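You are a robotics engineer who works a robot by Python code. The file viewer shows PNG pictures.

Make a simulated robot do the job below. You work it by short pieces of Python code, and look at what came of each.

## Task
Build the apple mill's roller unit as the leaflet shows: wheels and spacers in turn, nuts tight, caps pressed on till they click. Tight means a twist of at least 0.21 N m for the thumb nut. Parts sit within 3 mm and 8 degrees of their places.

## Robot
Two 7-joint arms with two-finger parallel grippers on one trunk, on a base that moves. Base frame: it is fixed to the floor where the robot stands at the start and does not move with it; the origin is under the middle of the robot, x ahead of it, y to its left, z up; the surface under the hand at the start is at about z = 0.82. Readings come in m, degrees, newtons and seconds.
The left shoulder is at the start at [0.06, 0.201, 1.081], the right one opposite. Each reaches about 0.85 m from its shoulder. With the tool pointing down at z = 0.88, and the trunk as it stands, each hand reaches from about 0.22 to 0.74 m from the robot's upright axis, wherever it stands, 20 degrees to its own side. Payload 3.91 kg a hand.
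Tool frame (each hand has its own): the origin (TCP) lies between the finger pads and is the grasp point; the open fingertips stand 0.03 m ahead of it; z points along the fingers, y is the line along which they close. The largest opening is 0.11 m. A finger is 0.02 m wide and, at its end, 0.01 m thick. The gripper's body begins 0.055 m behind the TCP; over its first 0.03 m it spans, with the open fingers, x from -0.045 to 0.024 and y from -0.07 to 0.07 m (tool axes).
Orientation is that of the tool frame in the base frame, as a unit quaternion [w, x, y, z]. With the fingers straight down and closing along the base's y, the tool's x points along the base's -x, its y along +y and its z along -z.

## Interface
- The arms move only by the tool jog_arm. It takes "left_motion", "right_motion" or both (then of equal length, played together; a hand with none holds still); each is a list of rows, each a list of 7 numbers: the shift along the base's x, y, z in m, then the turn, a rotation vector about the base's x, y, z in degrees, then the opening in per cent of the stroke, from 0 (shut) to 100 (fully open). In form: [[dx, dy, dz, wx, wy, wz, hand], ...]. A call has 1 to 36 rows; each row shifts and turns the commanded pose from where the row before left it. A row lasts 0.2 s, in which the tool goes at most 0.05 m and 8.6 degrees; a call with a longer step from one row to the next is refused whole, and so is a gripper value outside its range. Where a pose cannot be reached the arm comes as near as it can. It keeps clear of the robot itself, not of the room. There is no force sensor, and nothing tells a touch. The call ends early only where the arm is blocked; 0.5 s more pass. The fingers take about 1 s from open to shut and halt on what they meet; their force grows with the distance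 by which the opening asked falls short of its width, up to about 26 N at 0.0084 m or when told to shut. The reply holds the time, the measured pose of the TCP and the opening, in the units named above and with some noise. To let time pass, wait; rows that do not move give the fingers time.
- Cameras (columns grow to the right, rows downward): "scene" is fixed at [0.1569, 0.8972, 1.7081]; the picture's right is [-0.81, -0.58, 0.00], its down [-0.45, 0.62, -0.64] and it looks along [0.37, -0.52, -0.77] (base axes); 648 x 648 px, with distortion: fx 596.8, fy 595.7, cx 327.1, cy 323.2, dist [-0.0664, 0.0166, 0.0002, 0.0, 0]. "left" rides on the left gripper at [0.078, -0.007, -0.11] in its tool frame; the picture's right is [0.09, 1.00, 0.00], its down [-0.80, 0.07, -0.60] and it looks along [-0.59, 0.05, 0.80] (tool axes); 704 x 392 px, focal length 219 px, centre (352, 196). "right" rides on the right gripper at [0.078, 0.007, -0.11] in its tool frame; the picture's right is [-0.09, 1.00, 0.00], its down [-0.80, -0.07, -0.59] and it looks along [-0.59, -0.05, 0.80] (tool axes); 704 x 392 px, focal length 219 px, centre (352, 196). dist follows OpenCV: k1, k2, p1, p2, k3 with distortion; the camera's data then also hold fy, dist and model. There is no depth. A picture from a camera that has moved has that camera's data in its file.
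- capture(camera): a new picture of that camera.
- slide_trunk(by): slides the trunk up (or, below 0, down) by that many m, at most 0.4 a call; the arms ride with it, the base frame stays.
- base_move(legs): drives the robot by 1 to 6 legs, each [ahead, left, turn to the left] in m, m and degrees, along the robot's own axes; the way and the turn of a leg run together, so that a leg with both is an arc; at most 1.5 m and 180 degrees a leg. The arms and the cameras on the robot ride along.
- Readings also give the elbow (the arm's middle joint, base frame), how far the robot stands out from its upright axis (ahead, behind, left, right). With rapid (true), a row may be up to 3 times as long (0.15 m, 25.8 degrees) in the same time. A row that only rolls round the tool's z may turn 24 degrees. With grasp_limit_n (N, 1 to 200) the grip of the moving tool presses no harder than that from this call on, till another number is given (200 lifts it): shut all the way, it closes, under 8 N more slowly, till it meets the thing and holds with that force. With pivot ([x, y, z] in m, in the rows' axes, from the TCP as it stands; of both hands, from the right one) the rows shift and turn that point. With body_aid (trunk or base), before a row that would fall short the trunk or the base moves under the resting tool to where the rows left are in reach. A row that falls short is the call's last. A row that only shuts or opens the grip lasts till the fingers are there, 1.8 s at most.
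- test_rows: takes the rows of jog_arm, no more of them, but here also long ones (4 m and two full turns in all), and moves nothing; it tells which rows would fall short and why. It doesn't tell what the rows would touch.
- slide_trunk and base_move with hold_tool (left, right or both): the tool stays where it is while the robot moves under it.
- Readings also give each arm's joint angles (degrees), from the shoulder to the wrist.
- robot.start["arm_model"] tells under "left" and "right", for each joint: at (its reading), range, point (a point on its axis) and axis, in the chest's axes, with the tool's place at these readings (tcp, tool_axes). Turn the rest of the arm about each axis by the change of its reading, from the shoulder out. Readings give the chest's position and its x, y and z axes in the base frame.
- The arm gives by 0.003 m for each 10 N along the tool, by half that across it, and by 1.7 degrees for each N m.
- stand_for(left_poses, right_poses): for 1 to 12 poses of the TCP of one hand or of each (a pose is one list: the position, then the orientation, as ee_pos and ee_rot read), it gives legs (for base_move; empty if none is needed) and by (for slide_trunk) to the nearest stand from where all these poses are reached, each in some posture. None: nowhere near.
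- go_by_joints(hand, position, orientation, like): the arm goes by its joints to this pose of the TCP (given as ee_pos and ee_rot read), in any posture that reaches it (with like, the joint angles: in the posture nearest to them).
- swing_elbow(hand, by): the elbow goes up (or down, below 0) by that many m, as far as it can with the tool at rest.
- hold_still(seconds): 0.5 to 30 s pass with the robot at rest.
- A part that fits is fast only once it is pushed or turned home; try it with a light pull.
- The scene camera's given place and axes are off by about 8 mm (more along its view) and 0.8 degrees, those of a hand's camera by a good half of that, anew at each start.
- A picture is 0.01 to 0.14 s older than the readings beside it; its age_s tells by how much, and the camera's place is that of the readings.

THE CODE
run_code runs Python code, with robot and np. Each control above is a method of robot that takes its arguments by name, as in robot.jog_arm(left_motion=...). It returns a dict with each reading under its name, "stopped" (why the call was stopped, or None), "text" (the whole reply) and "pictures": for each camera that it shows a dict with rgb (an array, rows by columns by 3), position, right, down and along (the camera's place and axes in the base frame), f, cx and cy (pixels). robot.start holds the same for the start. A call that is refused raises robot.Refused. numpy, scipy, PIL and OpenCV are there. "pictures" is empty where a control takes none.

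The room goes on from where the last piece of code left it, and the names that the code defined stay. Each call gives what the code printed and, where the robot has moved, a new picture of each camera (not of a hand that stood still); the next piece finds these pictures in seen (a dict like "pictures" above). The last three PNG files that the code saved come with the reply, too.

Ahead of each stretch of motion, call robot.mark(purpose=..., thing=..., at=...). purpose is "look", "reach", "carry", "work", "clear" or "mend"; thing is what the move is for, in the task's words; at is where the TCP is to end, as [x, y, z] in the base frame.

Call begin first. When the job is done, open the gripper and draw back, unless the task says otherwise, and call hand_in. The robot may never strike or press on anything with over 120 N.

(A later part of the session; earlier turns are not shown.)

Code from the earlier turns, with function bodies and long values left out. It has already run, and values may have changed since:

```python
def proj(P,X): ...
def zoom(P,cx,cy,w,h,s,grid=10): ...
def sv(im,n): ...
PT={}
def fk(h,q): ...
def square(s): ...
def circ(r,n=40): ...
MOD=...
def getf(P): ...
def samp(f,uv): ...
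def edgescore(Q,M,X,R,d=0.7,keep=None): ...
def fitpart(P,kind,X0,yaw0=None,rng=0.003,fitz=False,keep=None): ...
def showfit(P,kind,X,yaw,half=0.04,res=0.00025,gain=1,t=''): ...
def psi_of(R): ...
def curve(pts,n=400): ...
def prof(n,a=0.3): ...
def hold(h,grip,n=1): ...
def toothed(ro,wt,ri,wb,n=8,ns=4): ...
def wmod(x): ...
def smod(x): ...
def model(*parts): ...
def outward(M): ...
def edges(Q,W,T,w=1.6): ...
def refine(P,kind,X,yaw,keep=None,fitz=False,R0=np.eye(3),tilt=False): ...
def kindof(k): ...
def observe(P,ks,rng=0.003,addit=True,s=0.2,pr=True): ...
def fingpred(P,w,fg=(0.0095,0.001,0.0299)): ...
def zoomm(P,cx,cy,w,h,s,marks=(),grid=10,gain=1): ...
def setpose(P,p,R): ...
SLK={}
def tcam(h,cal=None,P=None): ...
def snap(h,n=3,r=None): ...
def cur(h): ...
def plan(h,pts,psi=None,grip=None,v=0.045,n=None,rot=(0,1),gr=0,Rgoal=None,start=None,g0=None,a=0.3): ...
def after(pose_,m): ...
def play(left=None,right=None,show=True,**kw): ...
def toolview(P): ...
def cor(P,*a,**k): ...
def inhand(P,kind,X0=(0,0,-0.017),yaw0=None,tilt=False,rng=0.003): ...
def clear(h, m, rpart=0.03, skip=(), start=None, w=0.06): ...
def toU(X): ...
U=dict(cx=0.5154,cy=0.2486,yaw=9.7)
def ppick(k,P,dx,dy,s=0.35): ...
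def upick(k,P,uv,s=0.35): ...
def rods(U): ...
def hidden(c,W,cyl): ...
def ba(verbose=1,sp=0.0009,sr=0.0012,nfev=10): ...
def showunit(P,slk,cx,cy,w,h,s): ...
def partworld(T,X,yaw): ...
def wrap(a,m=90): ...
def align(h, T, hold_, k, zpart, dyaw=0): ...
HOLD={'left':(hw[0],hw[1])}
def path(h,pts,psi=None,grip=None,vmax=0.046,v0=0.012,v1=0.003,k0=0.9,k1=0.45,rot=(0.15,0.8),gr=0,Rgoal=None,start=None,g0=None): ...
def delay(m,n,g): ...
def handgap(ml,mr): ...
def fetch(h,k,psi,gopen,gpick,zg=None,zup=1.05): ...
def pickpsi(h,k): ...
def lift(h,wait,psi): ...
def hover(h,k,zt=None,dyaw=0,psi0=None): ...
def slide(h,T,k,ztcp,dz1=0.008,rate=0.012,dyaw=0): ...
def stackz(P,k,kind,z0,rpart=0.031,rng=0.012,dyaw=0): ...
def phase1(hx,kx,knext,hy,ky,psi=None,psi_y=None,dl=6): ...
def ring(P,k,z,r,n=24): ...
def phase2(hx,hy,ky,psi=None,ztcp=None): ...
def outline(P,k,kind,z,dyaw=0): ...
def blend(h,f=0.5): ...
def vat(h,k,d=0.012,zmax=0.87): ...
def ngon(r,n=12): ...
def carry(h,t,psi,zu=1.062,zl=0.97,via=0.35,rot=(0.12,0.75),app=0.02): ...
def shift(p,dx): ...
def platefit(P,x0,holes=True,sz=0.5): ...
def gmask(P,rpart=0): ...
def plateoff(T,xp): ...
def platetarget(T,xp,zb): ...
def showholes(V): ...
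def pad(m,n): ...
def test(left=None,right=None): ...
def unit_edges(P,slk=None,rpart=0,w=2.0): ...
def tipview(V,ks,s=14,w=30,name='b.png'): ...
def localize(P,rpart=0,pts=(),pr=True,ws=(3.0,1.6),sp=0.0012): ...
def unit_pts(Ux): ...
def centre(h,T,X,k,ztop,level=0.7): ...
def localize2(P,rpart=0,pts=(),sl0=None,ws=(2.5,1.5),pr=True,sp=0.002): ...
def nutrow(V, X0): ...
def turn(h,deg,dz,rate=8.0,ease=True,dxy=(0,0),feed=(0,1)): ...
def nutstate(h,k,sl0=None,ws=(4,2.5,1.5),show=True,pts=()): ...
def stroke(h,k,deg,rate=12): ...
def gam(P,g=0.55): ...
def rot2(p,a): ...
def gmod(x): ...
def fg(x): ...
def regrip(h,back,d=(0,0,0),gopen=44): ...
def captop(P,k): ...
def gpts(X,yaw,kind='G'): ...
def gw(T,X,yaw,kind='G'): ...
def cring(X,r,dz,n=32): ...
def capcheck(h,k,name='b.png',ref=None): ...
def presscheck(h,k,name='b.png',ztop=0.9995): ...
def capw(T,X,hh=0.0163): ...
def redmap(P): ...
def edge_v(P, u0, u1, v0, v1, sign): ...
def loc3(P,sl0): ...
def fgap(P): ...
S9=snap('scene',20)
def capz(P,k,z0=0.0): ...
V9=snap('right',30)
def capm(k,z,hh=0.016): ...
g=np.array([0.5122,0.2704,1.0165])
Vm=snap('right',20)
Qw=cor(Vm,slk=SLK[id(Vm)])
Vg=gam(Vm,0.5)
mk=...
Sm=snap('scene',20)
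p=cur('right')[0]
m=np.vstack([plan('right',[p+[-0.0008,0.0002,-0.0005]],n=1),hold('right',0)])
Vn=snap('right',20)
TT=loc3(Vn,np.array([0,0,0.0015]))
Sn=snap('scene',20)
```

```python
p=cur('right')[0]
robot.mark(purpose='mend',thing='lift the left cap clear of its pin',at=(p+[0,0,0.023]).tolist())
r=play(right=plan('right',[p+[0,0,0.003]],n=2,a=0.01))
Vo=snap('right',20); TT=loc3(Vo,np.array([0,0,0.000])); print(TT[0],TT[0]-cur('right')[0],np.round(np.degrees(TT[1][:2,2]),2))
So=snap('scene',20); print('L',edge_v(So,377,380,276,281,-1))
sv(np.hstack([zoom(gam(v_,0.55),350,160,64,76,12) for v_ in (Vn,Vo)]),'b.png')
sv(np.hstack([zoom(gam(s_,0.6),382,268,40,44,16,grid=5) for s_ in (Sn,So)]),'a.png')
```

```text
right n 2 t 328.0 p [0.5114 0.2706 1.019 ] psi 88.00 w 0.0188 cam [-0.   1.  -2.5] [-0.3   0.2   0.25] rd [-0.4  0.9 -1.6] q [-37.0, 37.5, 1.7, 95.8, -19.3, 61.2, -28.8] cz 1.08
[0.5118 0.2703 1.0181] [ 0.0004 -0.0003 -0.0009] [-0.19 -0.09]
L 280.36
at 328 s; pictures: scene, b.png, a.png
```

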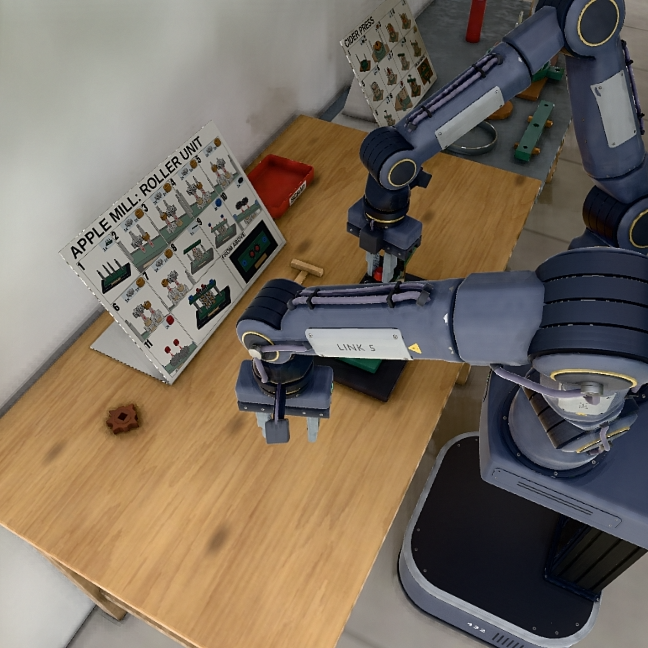

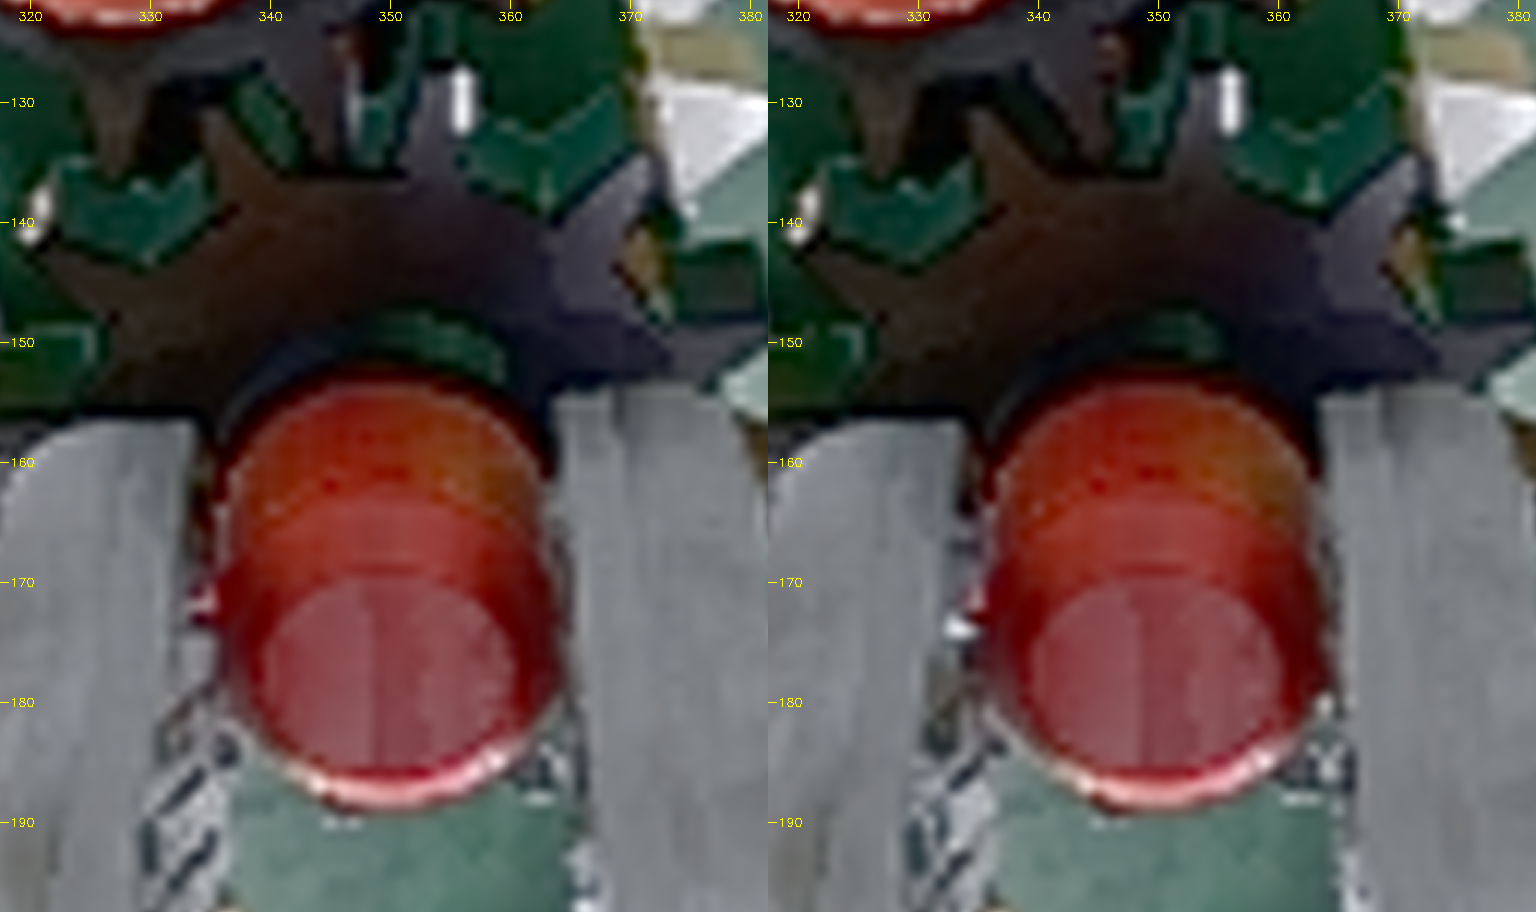

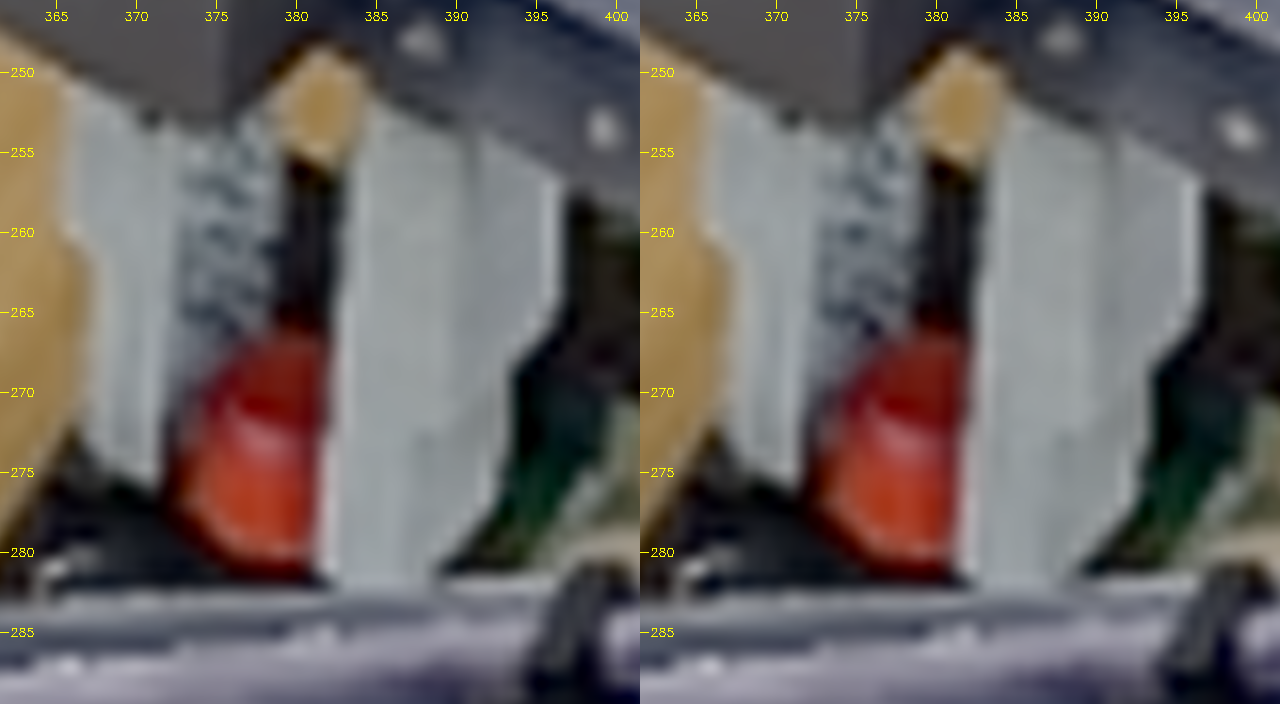

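```python
p=cur('right')[0]
e=plan('right',[p+[0,0,-0.003]],n=1); st=after(cur('right'),e)
g=np.array([0.5196,0.2254,1.0150])
m=path('right',[np.r_[(p[:2]+g[:2])/2,1.020],g],grip=34,g0=34,start=st,vmax=0.015,v0=0.008,k0=0.5,v1=0.003,k1=0.5)
m=np.vstack([e,hold('right',34),m]); print(np.round(m,4))
robot.mark(purpose='work',thing='try the right cap with a light pull',at=g.tolist())
r=play(right=m)
Vp=snap('right',20); TT=loc3(Vp,np.array([0,0,0.0015])); print(TT[0],TT[0]-cur('right')[0],np.round(np.degrees(TT[1][:2,2]),2))
print(capz(Vp,'shR',0.0015))
Sp=snap('scene',20); print('R',edge_v(Sp,387,390,261,266,-1),'L',edge_v(Sp,377,381,278,281,-1),edge_v(Sp,378,382,264,268,1))
TT=localize2(Vp,0.03); Qw=cor(Vp,slk=SLK[id(Vp)]); Vg=gam(Vp,0.5)
mk=proj(Qw,np.vstack([capm('shL',1.0002),capm('shR',1.0002)]+[gpts(np.r_[PT[k][:2],0.9837],U['yaw'])[MOD['G'][2]!=1] for k in ('shL','shR')]))
sv(np.hstack([zoomm(Vg,356,180,70,116,9,mk,grid=5),zoom(Vg,356,180,70,116,9,grid=5)]),'b.png')
```

```text
[[ 0.      0.     -0.003   0.      0.      0.      0.    ]
 [ 0.      0.      0.      0.      0.      0.     34.    ]
 [ 0.0015 -0.0081  0.0011  0.      0.      0.     34.    ]
 [ 0.0021 -0.0117  0.0006  0.      0.      0.     34.    ]
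 [ 0.0019 -0.0107 -0.0005  0.      0.      0.     34.    ]
 [ 0.0013 -0.007  -0.0009  0.      0.      0.     34.    ]
 [ 0.0008 -0.0046 -0.0008  0.      0.      0.     34.    ]
 [ 0.0005 -0.003  -0.0006  0.      0.      0.     34.    ]]
right n 8 t 330.3 p [0.5196 0.2254 1.015 ] psi 88.00 w 0.0378 cam [-1.   0.7  0.3] [-0.02 -0.22  0.29] rd [-0.9  1.1  1. ] q [-32.8, 32.5, 0.7, 101.4, -20.4, 58.9, -32.7] cz 1.0802
[0.5193 0.2258 1.0161] [-0.0003  0.0004  0.0011] [ 0.19 -0.01]
(array([0.5193, 0.2258, 1.0161]), 169.22, 1.0004)
R 263.46 L 280.37 266.58
loc right [-0.32  0.41  1.07] [ 0.04 -0.14  0.26] n 148 med 0.09 sd [0.3  0.24 0.36] 0.09
at 330 s; pictures: scene, right, b.png
```

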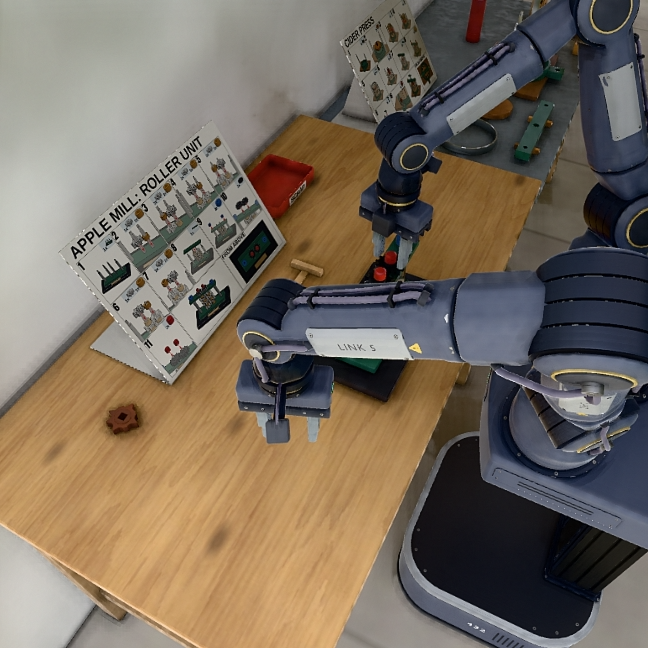

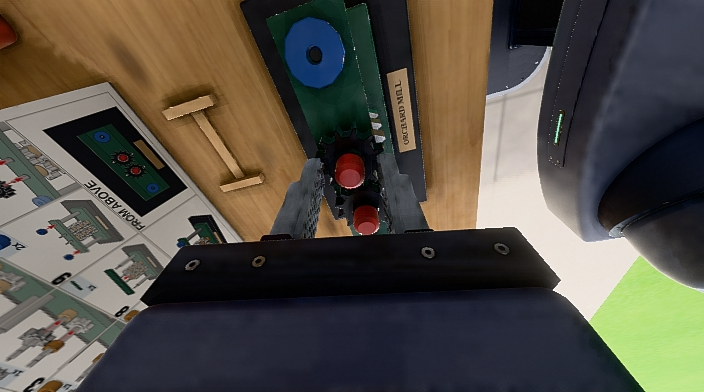

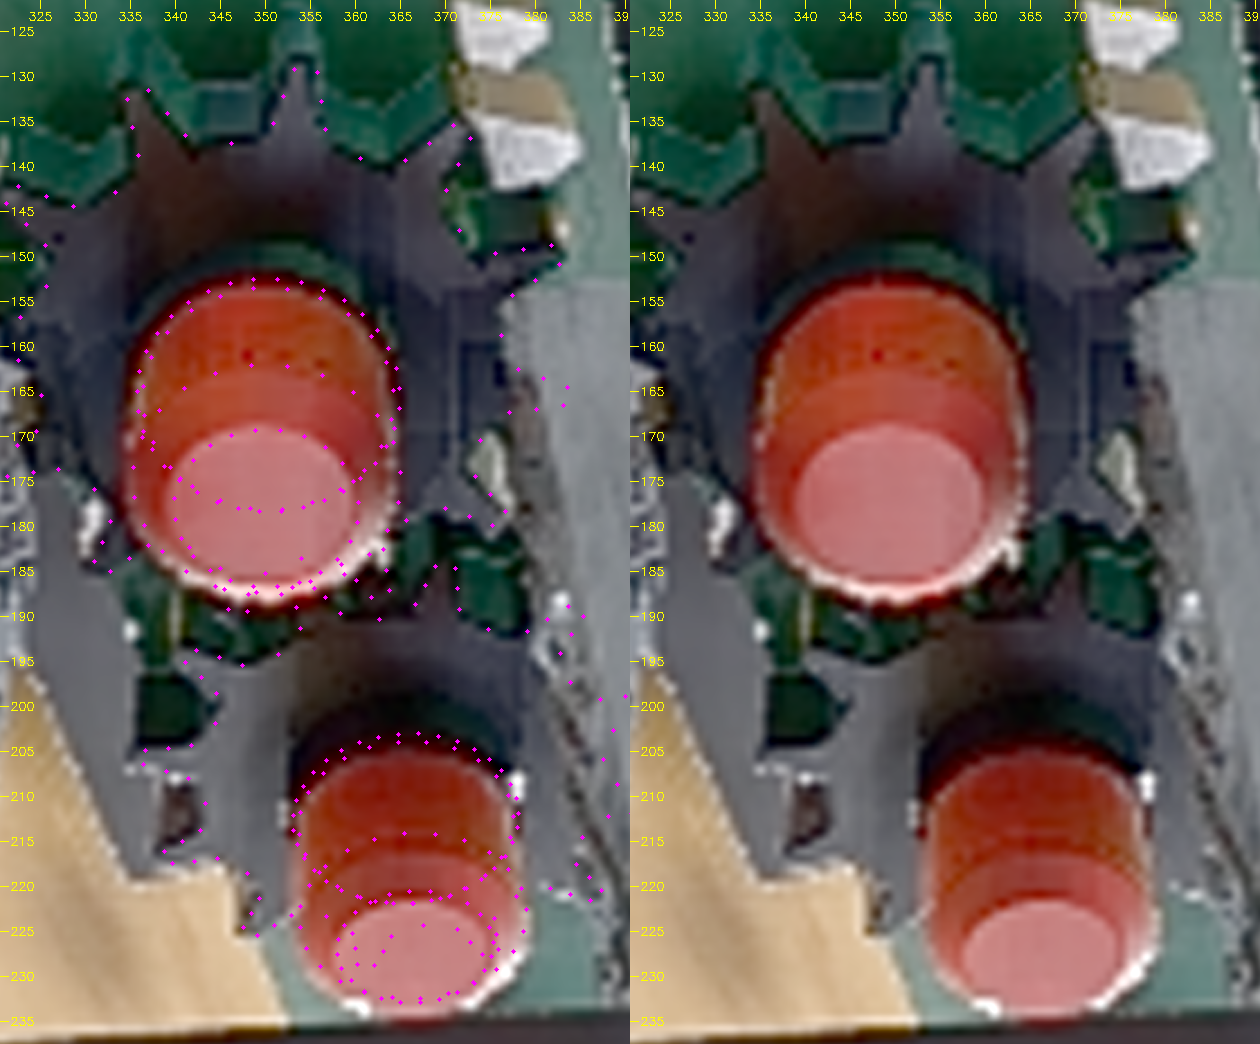

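```python
r=play(right=hold('right',0),grasp_limit_n=200)
Vq=snap('right',20); Tq=loc3(Vq,np.array([0,0,0.001])); print(Tq[0],Tq[0]-cur('right')[0])
Sq=snap('scene',20); print('R',edge_v(Sq,387,390,261,266,-1))
p=cur('right')[0]
r=play(right=plan('right',[p+[0,0,0.0027]],n=3,a=0.01))
Vr=snap('right',20); Tr=loc3(Vr,np.array([0,0,0.0])); print(Tr[0],Tr[0]-cur('right')[0])
Sr=snap('scene',20); print('R',edge_v(Sr,387,390,259,266,-1))
sv(np.hstack([zoom(gam(v_,0.55),350,160,64,76,12) for v_ in (Vq,Vr)]),'b.png')
sv(np.hstack([zoom(gam(s_,0.6),386,264,40,54,15,grid=5) for s_ in (Sq,Sr)]),'a.png')
```

```text
right n 1 t 331.1 p [0.5196 0.2254 1.015 ] psi 88.00 w 0.0186 cam [-1.7  1.4  2.5] [ 0.04 -0.34  0.26] rd [-0.8  1.6  1.5] q [-32.9, 32.6, 0.8, 101.3, -20.4, 59.0, -32.7] cz 1.0802
[0.5193 0.2262 1.0165] [-0.0003  0.0008  0.0015]
R 263.51
right n 3 t 331.8 p [0.5196 0.2254 1.0177] psi 88.00 w 0.0186 cam [-0.3  1.4 -2.3] [ 0.02 -0.45  0.25] rd [-0.8  1.5 -1.2] q [-33.0, 32.4, 0.7, 101.5, -20.5, 58.9, -32.5] cz 1.08
[0.5193 0.2263 1.0166] [-0.0003  0.0009 -0.0011]
R 263.51
at 332 s; pictures: scene, right, b.png, a.png
```

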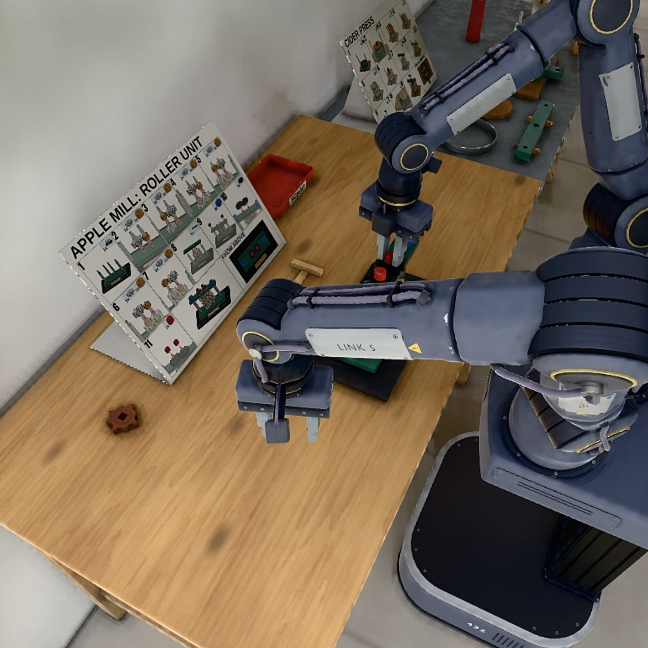

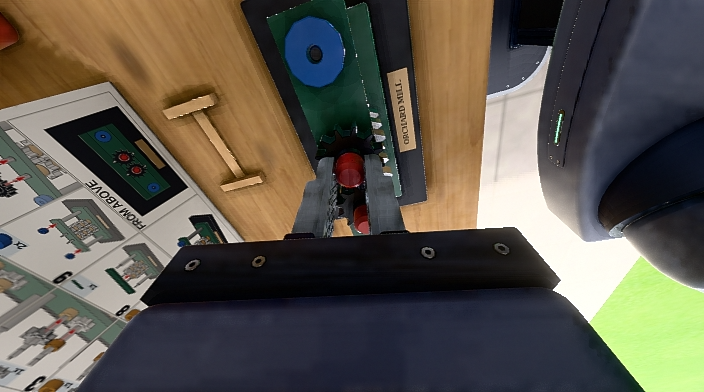

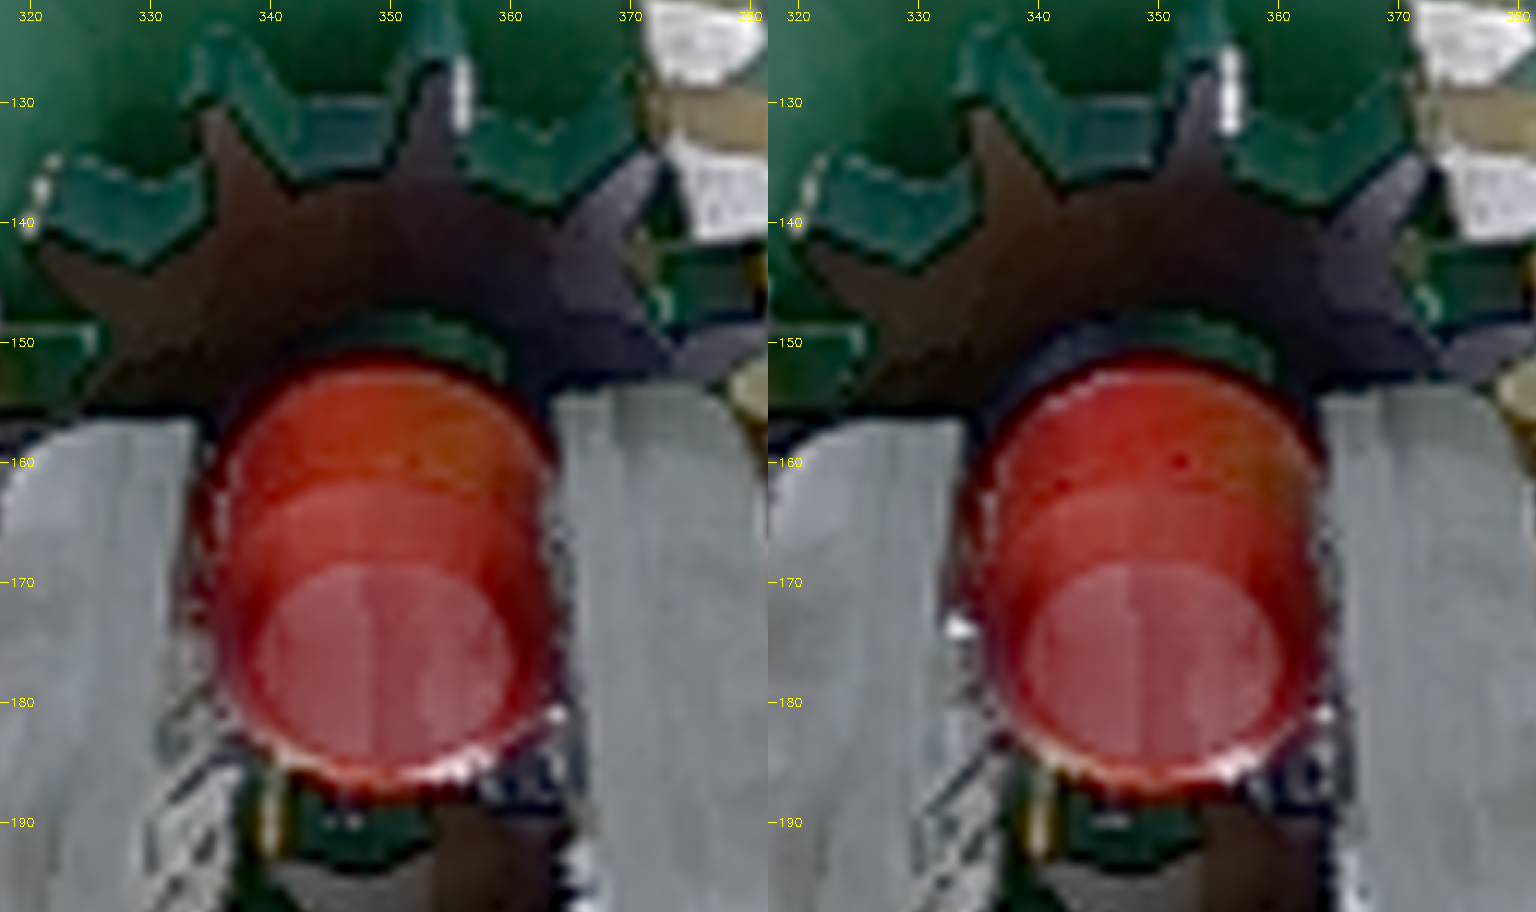

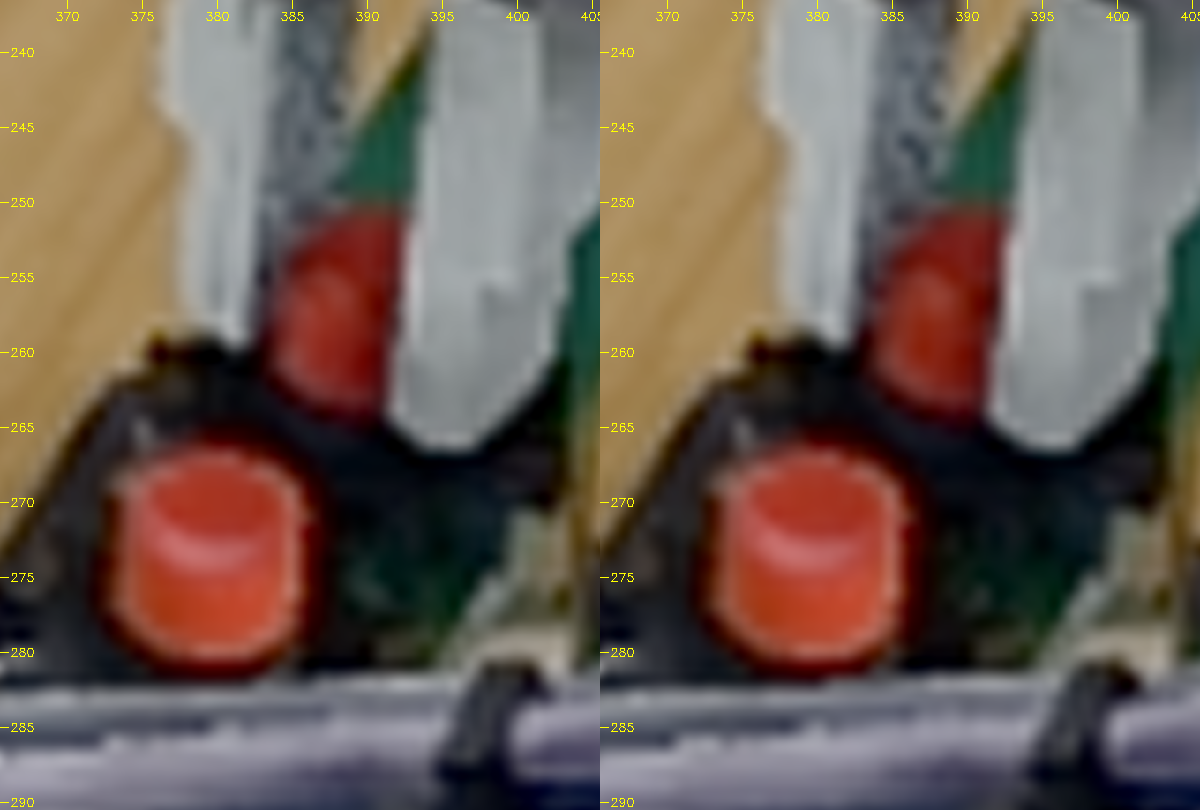

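```python
p=cur('right')[0]
r=play(right=plan('right',[p+[0,0,0.0016]],n=2,a=0.01))
Vs=snap('right',20); Ts=loc3(Vs,np.array([0,0,-0.001])); print(Ts[0],Ts[0]-cur('right')[0])
Ss=snap('scene',20); print('R',edge_v(Ss,387,390,259,266,-1),'L',edge_v(Ss,377,381,277,281,-1))
sv(np.hstack([zoom(gam(v_,0.55),350,160,64,76,12) for v_ in (Vr,Vs)]),'b.png')
sv(np.hstack([zoom(gam(s_,0.6),386,264,40,54,15,grid=5) for s_ in (Sr,Ss)]),'a.png')
```

```text
right n 2 t 332.4 p [0.5196 0.2254 1.0193] psi 88.00 w 0.0186 cam [-1.8  1.1  0.7] [ 0.03 -0.3   0.33] rd [-0.6  1.6  0.7] q [-33.0, 32.1, 0.9, 101.2, -20.3, 59.5, -32.7] cz 1.0802
[0.5187 0.226  1.0204] [-0.0009  0.0006  0.0011]
R 261.99 L 280.37
at 332 s; pictures: scene, right, b.png, a.png
```

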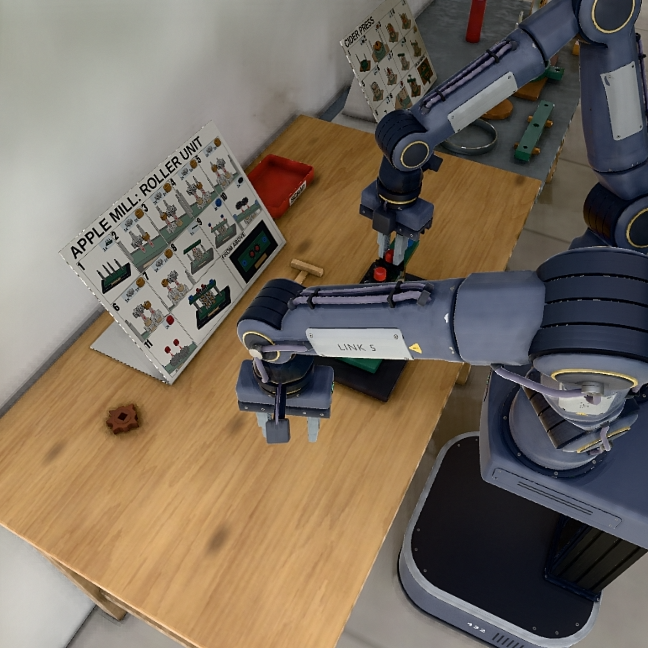

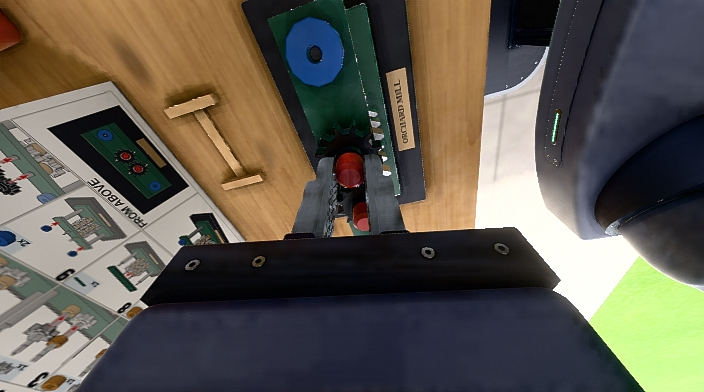

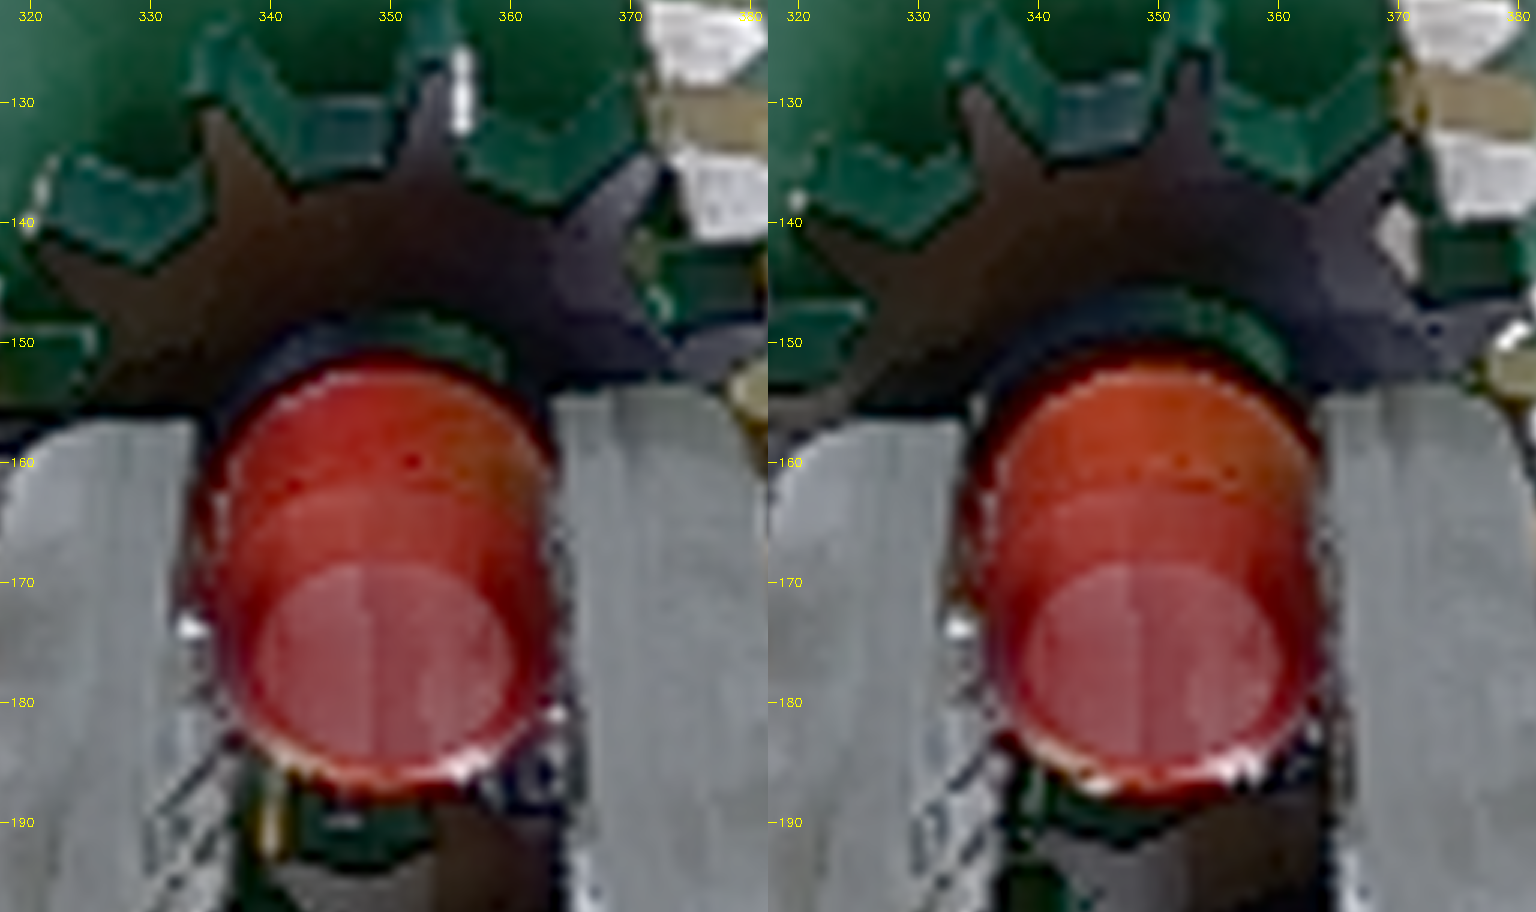

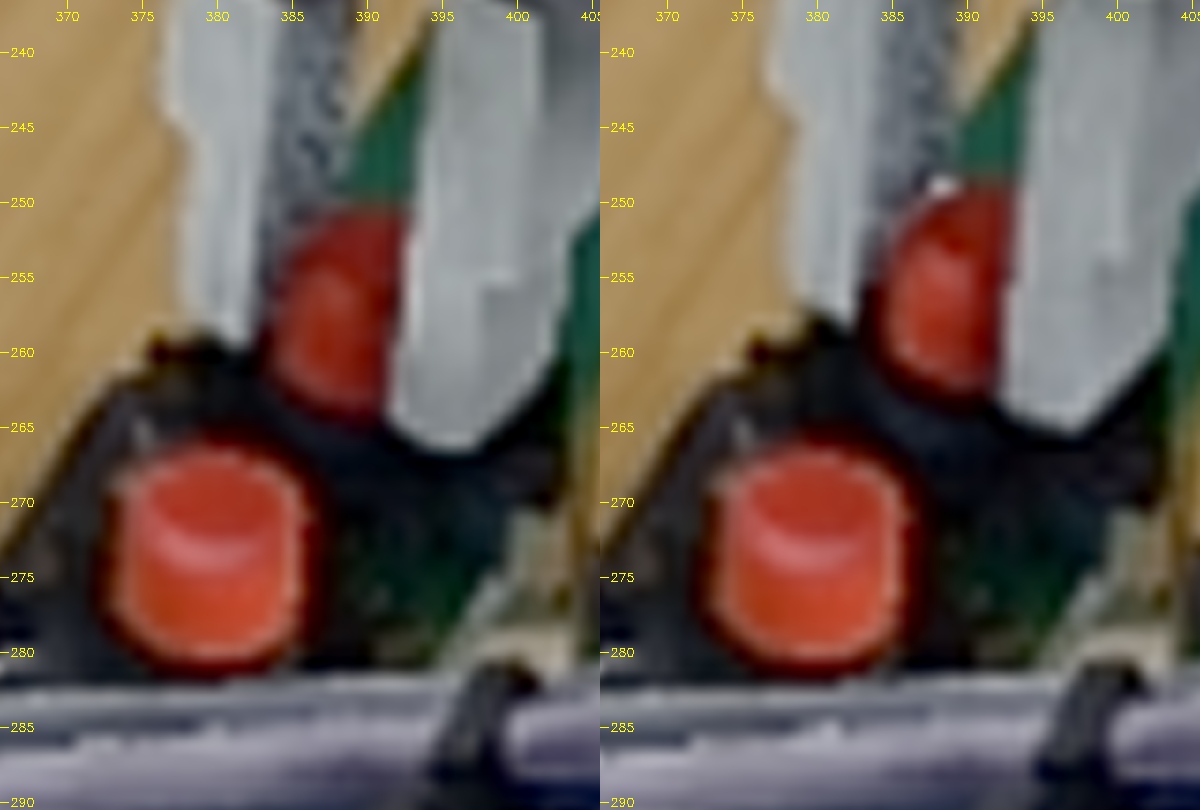

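```python
p=cur('right')[0]
robot.mark(purpose='mend',thing='lift the right cap clear and set it on again',at=[float(p[0]),float(p[1]),1.015])
up=plan('right',[np.r_[p[:2],1.038]],n=4,a=0.3)
r=play(right=up)
Vt=snap('right',12); Tt=loc3(Vt,np.array([0,0,0.001])); print(Tt[0],Tt[0]-cur('right')[0])
m1=path('right',[np.r_[p[0]+0.0002,p[1],1.0152]],vmax=0.006,v0=0.004,k0=0.4,v1=0.0015,k1=0.25)
r=play(right=m1)
def state(z0,k='shR'):
    Vv=snap('right',12); TT=loc3(Vv,np.array([0,0,z0])); Sv=snap('scene',16)
    print('   true',TT[0].round(4),'give mm',np.round((TT[0]-cur('right')[0])*1e3,2),'R',edge_v(Sv,387,390,260,266,-1),'L',edge_v(Sv,377,380,277,281,-1)); return Vv,TT,Sv
Vu,Tu,Su=state(0.0025)
sv(np.hstack([zoom(gam(v_,0.55),350,160,64,76,12) for v_ in (Vt,Vu)]),'b.png')
```

```text
right n 4 t 333.6 p [0.5196 0.2254 1.038 ] psi 88.00 w 0.0186 cam [-1.3  2.2  0.6] [ 0.01 -0.28  0.29] rd [-1.5  0.4  0.1] q [-33.4, 30.6, 1.4, 99.6, -19.7, 62.8, -33.2] cz 1.0802
[0.5184 0.2262 1.0391] [-0.0012  0.0008  0.0011]
right n 7 t 335.2 p [0.5198 0.2254 1.0152] psi 88.00 w 0.0186 cam [-2.   0.8  1.8] [ 0.11 -0.27  0.26] rd [-1.3  0.7  1.3] q [-32.8, 32.3, 0.9, 101.5, -20.5, 59.0, -32.6] cz 1.0802
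   true [0.5188 0.2259 1.0177] give mm [-1.    0.46  2.47] R 262.93 L 280.36
at 335 s; pictures: scene, b.png
```

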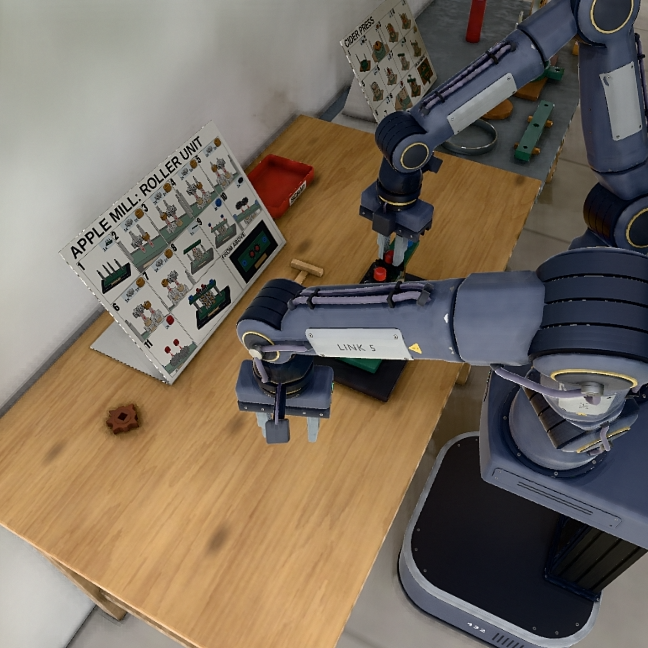

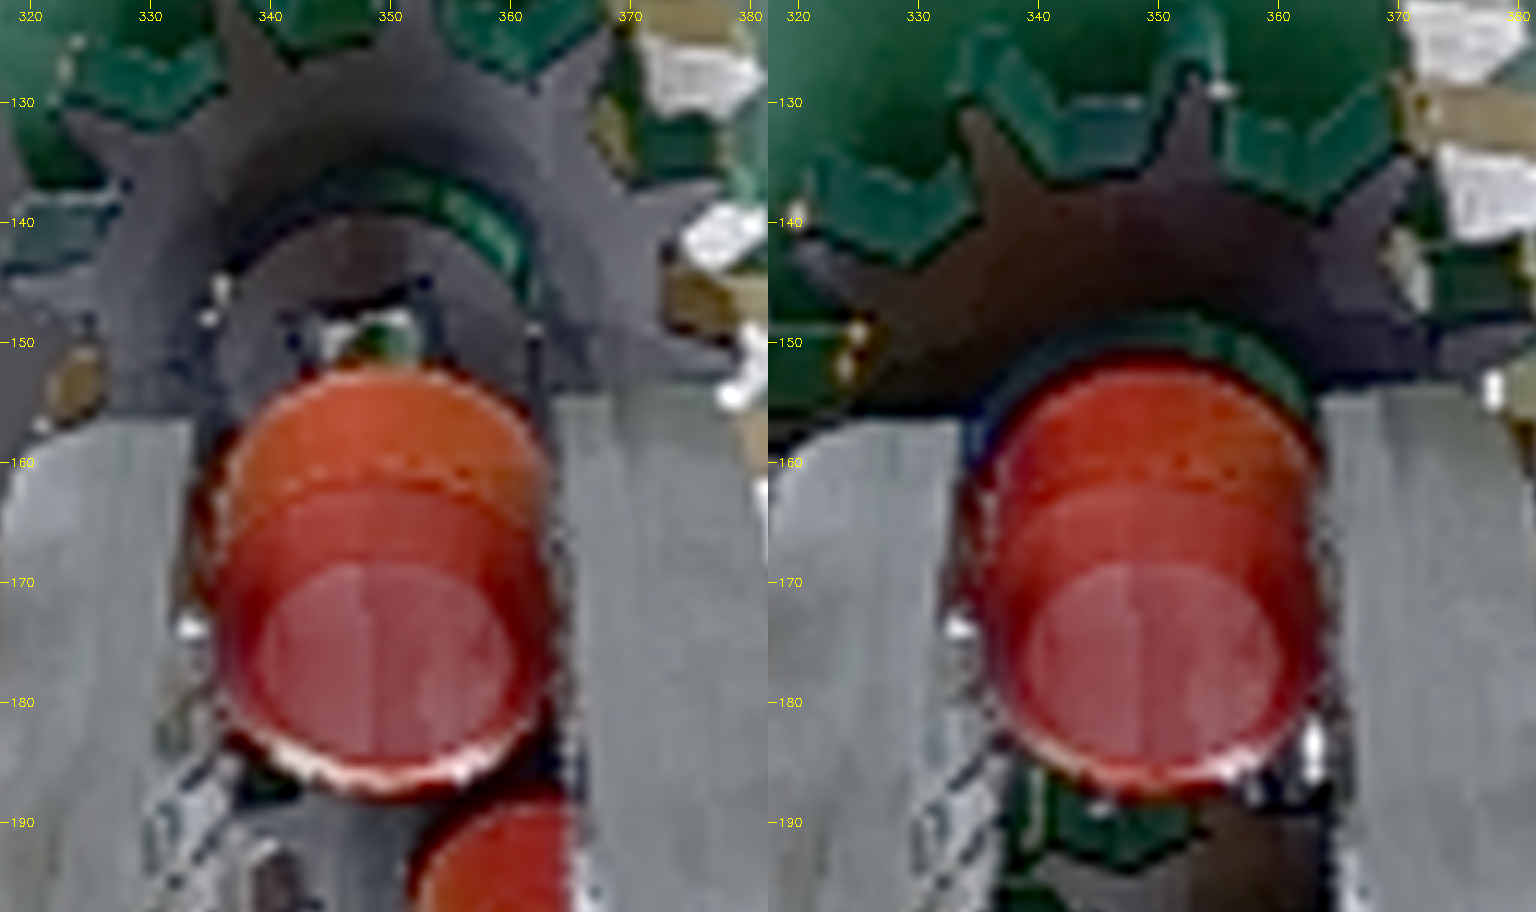

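```python
robot.mark(purpose='work',thing='press the right cap home',at=[0.5198,0.2254,1.0095])
for z in (1.0140,1.0128,1.0116,1.0104,1.0095):
    p=cur('right')[0]; r=play(right=plan('right',[np.r_[p[:2],z]],n=1),show=False)
    print('cmd',z); Vu,Tu,Su=state(1.0172-z)
```

```text
cmd 1.014
   true [0.5188 0.2259 1.0177] give mm [-0.97  0.46  3.69] R 262.96 L 280.35
cmd 1.0128
   true [0.5188 0.2257 1.0176] give mm [-0.98  0.32  4.79] R 262.96 L 280.4
cmd 1.0116
   true [0.5189 0.2257 1.0175] give mm [-0.94  0.28  5.88] R 262.93 L 280.4
cmd 1.0104
   true [0.5192 0.2262 1.0166] give mm [-0.65  0.8   6.22] R 263.49 L 280.36
cmd 1.0095
   true [0.5192 0.2262 1.0166] give mm [-0.62  0.79  7.05] R 263.5 L 280.36
at 337 s; pictures: scene
```

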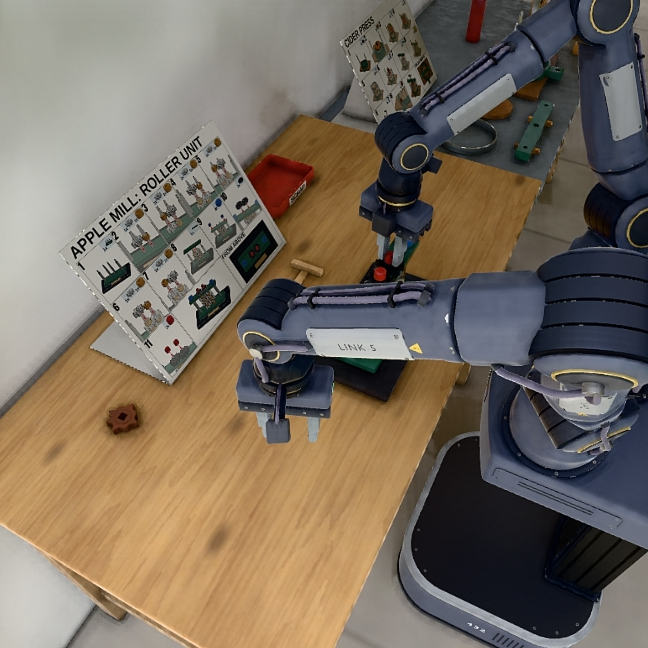

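```python
p=cur('right')[0]
robot.mark(purpose='work',thing='try the right cap with a light pull',at=[0.5198,0.2254,1.0163])
r=play(right=plan('right',[np.r_[p[:2],1.0163]],n=4,a=0.3))
Vu,Tu,Su=state(0.0003)
```

```text
right n 4 t 338.1 p [0.5198 0.2254 1.0163] psi 88.00 w 0.0186 cam [-1.3  1.7 -0.6] [-0.09 -0.34  0.18] rd [-0.5  1.2 -0.6] q [-32.8, 32.5, 0.9, 101.4, -20.5, 59.0, -32.5] cz 1.0796
   true [0.5193 0.2263 1.0166] give mm [-0.52  0.92  0.28] R 263.47 L 280.36
at 338 s; pictures: scene
```

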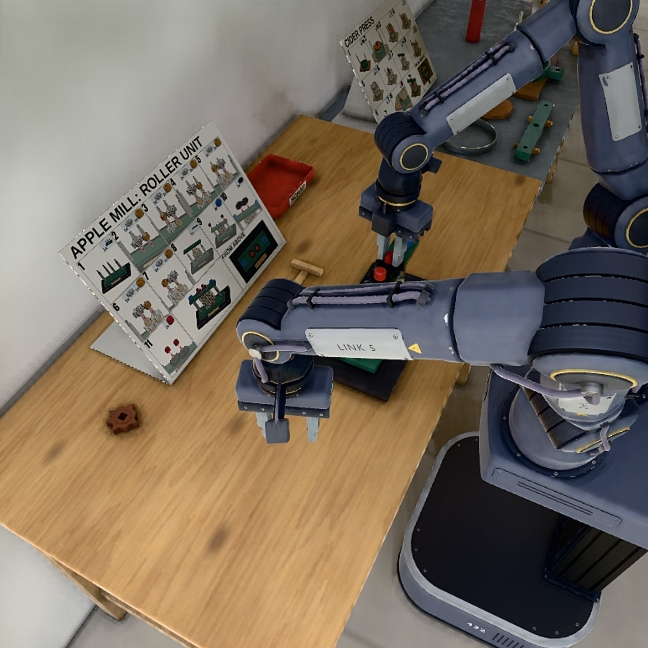

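```python
p=cur('right')[0]; g=np.array([0.5116,0.2706,1.0160])
m=path('right',[np.r_[(p[:2]+g[:2])/2,1.020],g],grip=34,g0=34,vmax=0.015,v0=0.008,k0=0.5,v1=0.003,k1=0.5)
robot.mark(purpose='mend',thing='left cap, 1 mm short of home',at=g.tolist())
r=play(right=np.vstack([hold('right',34),m]))
Vm2,Tm2,Sm2=state(0.0015,'shL'); print(capz(Vm2,'shL',0.0015))
sv(np.hstack([zoom(gam(v_,0.55),350,160,64,76,12) for v_ in (Vm,Vm2)]),'b.png')
```

```text
right n 7 t 340.7 p [0.5116 0.2706 1.016 ] psi 88.00 w 0.0378 cam [-1.9  2.2  1.3] [ 0.02 -0.34  0.26] rd [-1.7  1.1  0. ] q [-37.8, 37.5, 0.7, 96.1, -18.9, 60.5, -28.9] cz 1.08
   true [0.5109 0.2708 1.0174] give mm [-0.66  0.16  1.37] R 262.26 L 280.35
(array([0.5109, 0.2708, 1.0174]), 169.58, 1.0015)
at 341 s; pictures: scene, right, b.png
```

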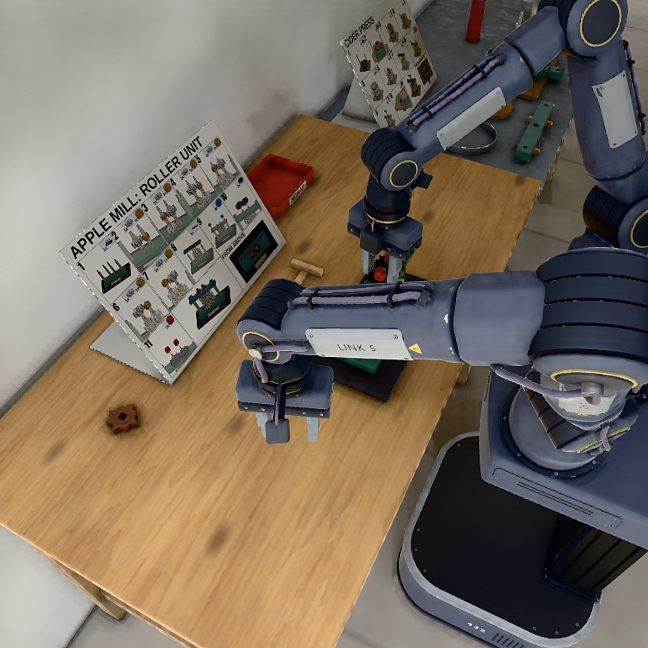

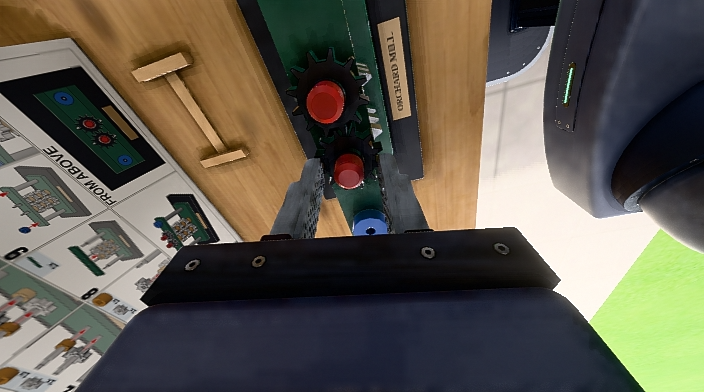

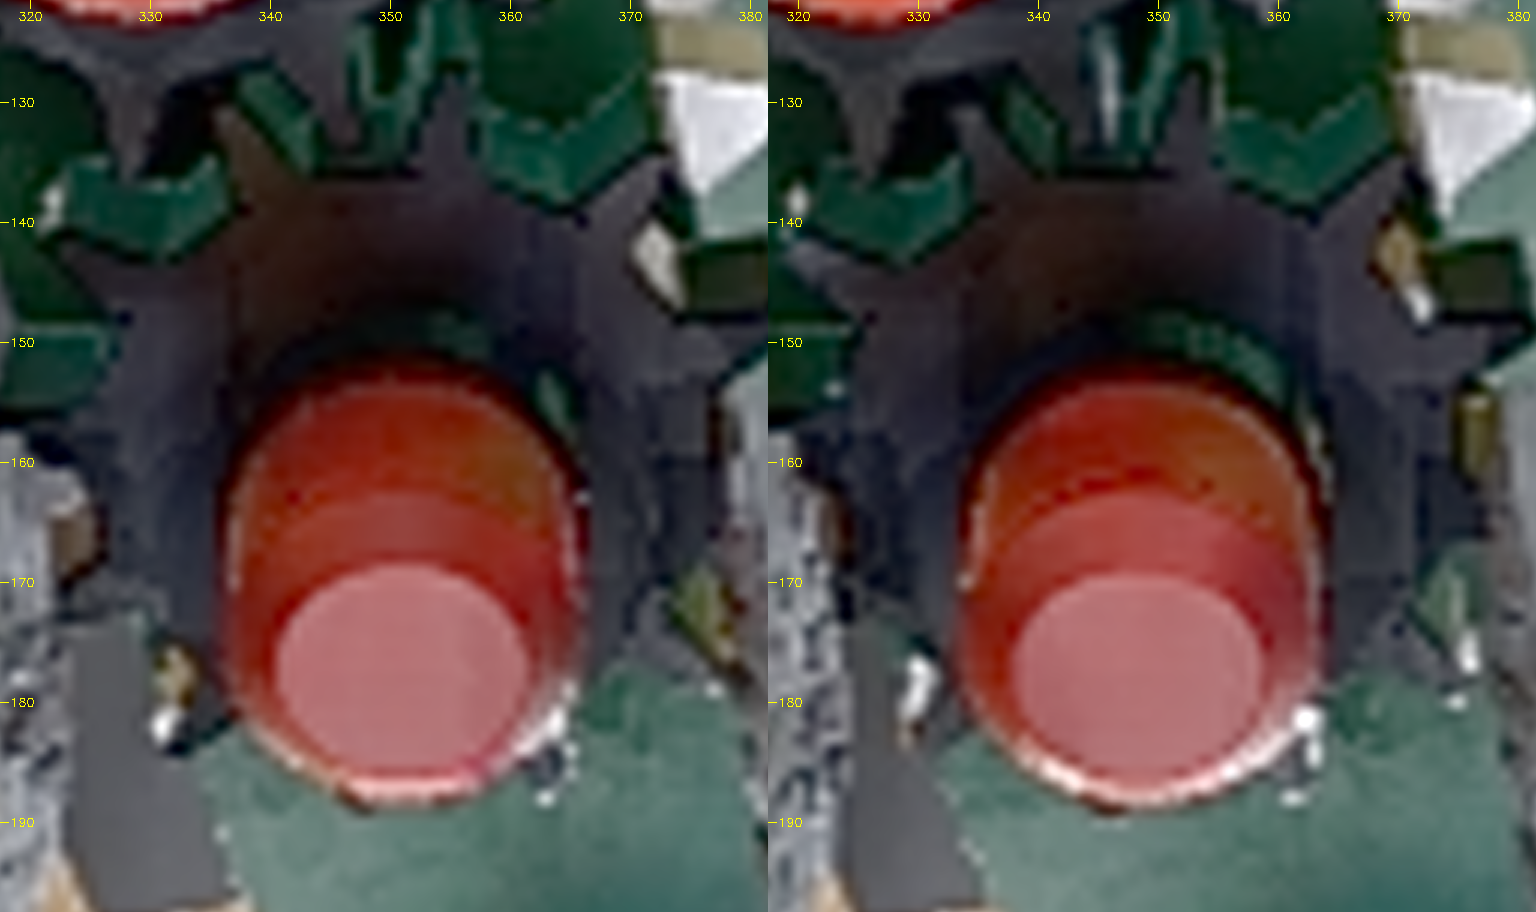

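```python
p=cur('right')[0]
robot.mark(purpose='mend',thing='lift the left cap clear of its pin',at=[0.5123,0.2706,1.039])
r=play(right=np.vstack([plan('right',[p+[0.0007,0,0]],n=1),hold('right',0)]),grasp_limit_n=200)
Vn2,Tn2,Sn2=state(0.0015,'shL')
p=cur('right')[0]
r=play(right=plan('right',[p+[0,0,0.0043]],n=3,a=0.01))
Vo2,To2,So2=state(0.0,'shL')
sv(np.hstack([zoom(gam(v_,0.55),350,160,64,76,12) for v_ in (Vn2,Vo2)]),'b.png')
```

```text
right n 2 t 341.6 p [0.5123 0.2706 1.016 ] psi 88.00 w 0.0187 cam [0.3 2.  0. ] [-0.11 -0.22  0.2 ] rd [-1.1  0.8  0.5] q [-37.7, 37.5, 0.7, 95.9, -18.9, 60.7, -29.1] cz 1.08
   true [0.5117 0.2704 1.018 ] give mm [-0.6  -0.16  1.97] R 261.92 L 280.36
right n 3 t 342.6 p [0.5123 0.2706 1.0203] psi 88.00 w 0.0186 cam [-1.1  0.8  1.5] [-0.19 -0.34  0.23] rd [-2.1  0.5  2. ] q [-37.9, 37.0, 0.8, 95.7, -18.8, 61.4, -29.0] cz 1.0801
   true [0.5114 0.2704 1.0228] give mm [-0.93 -0.15  2.54] R 261.77 L 278.45
at 343 s; pictures: scene, right, b.png
```

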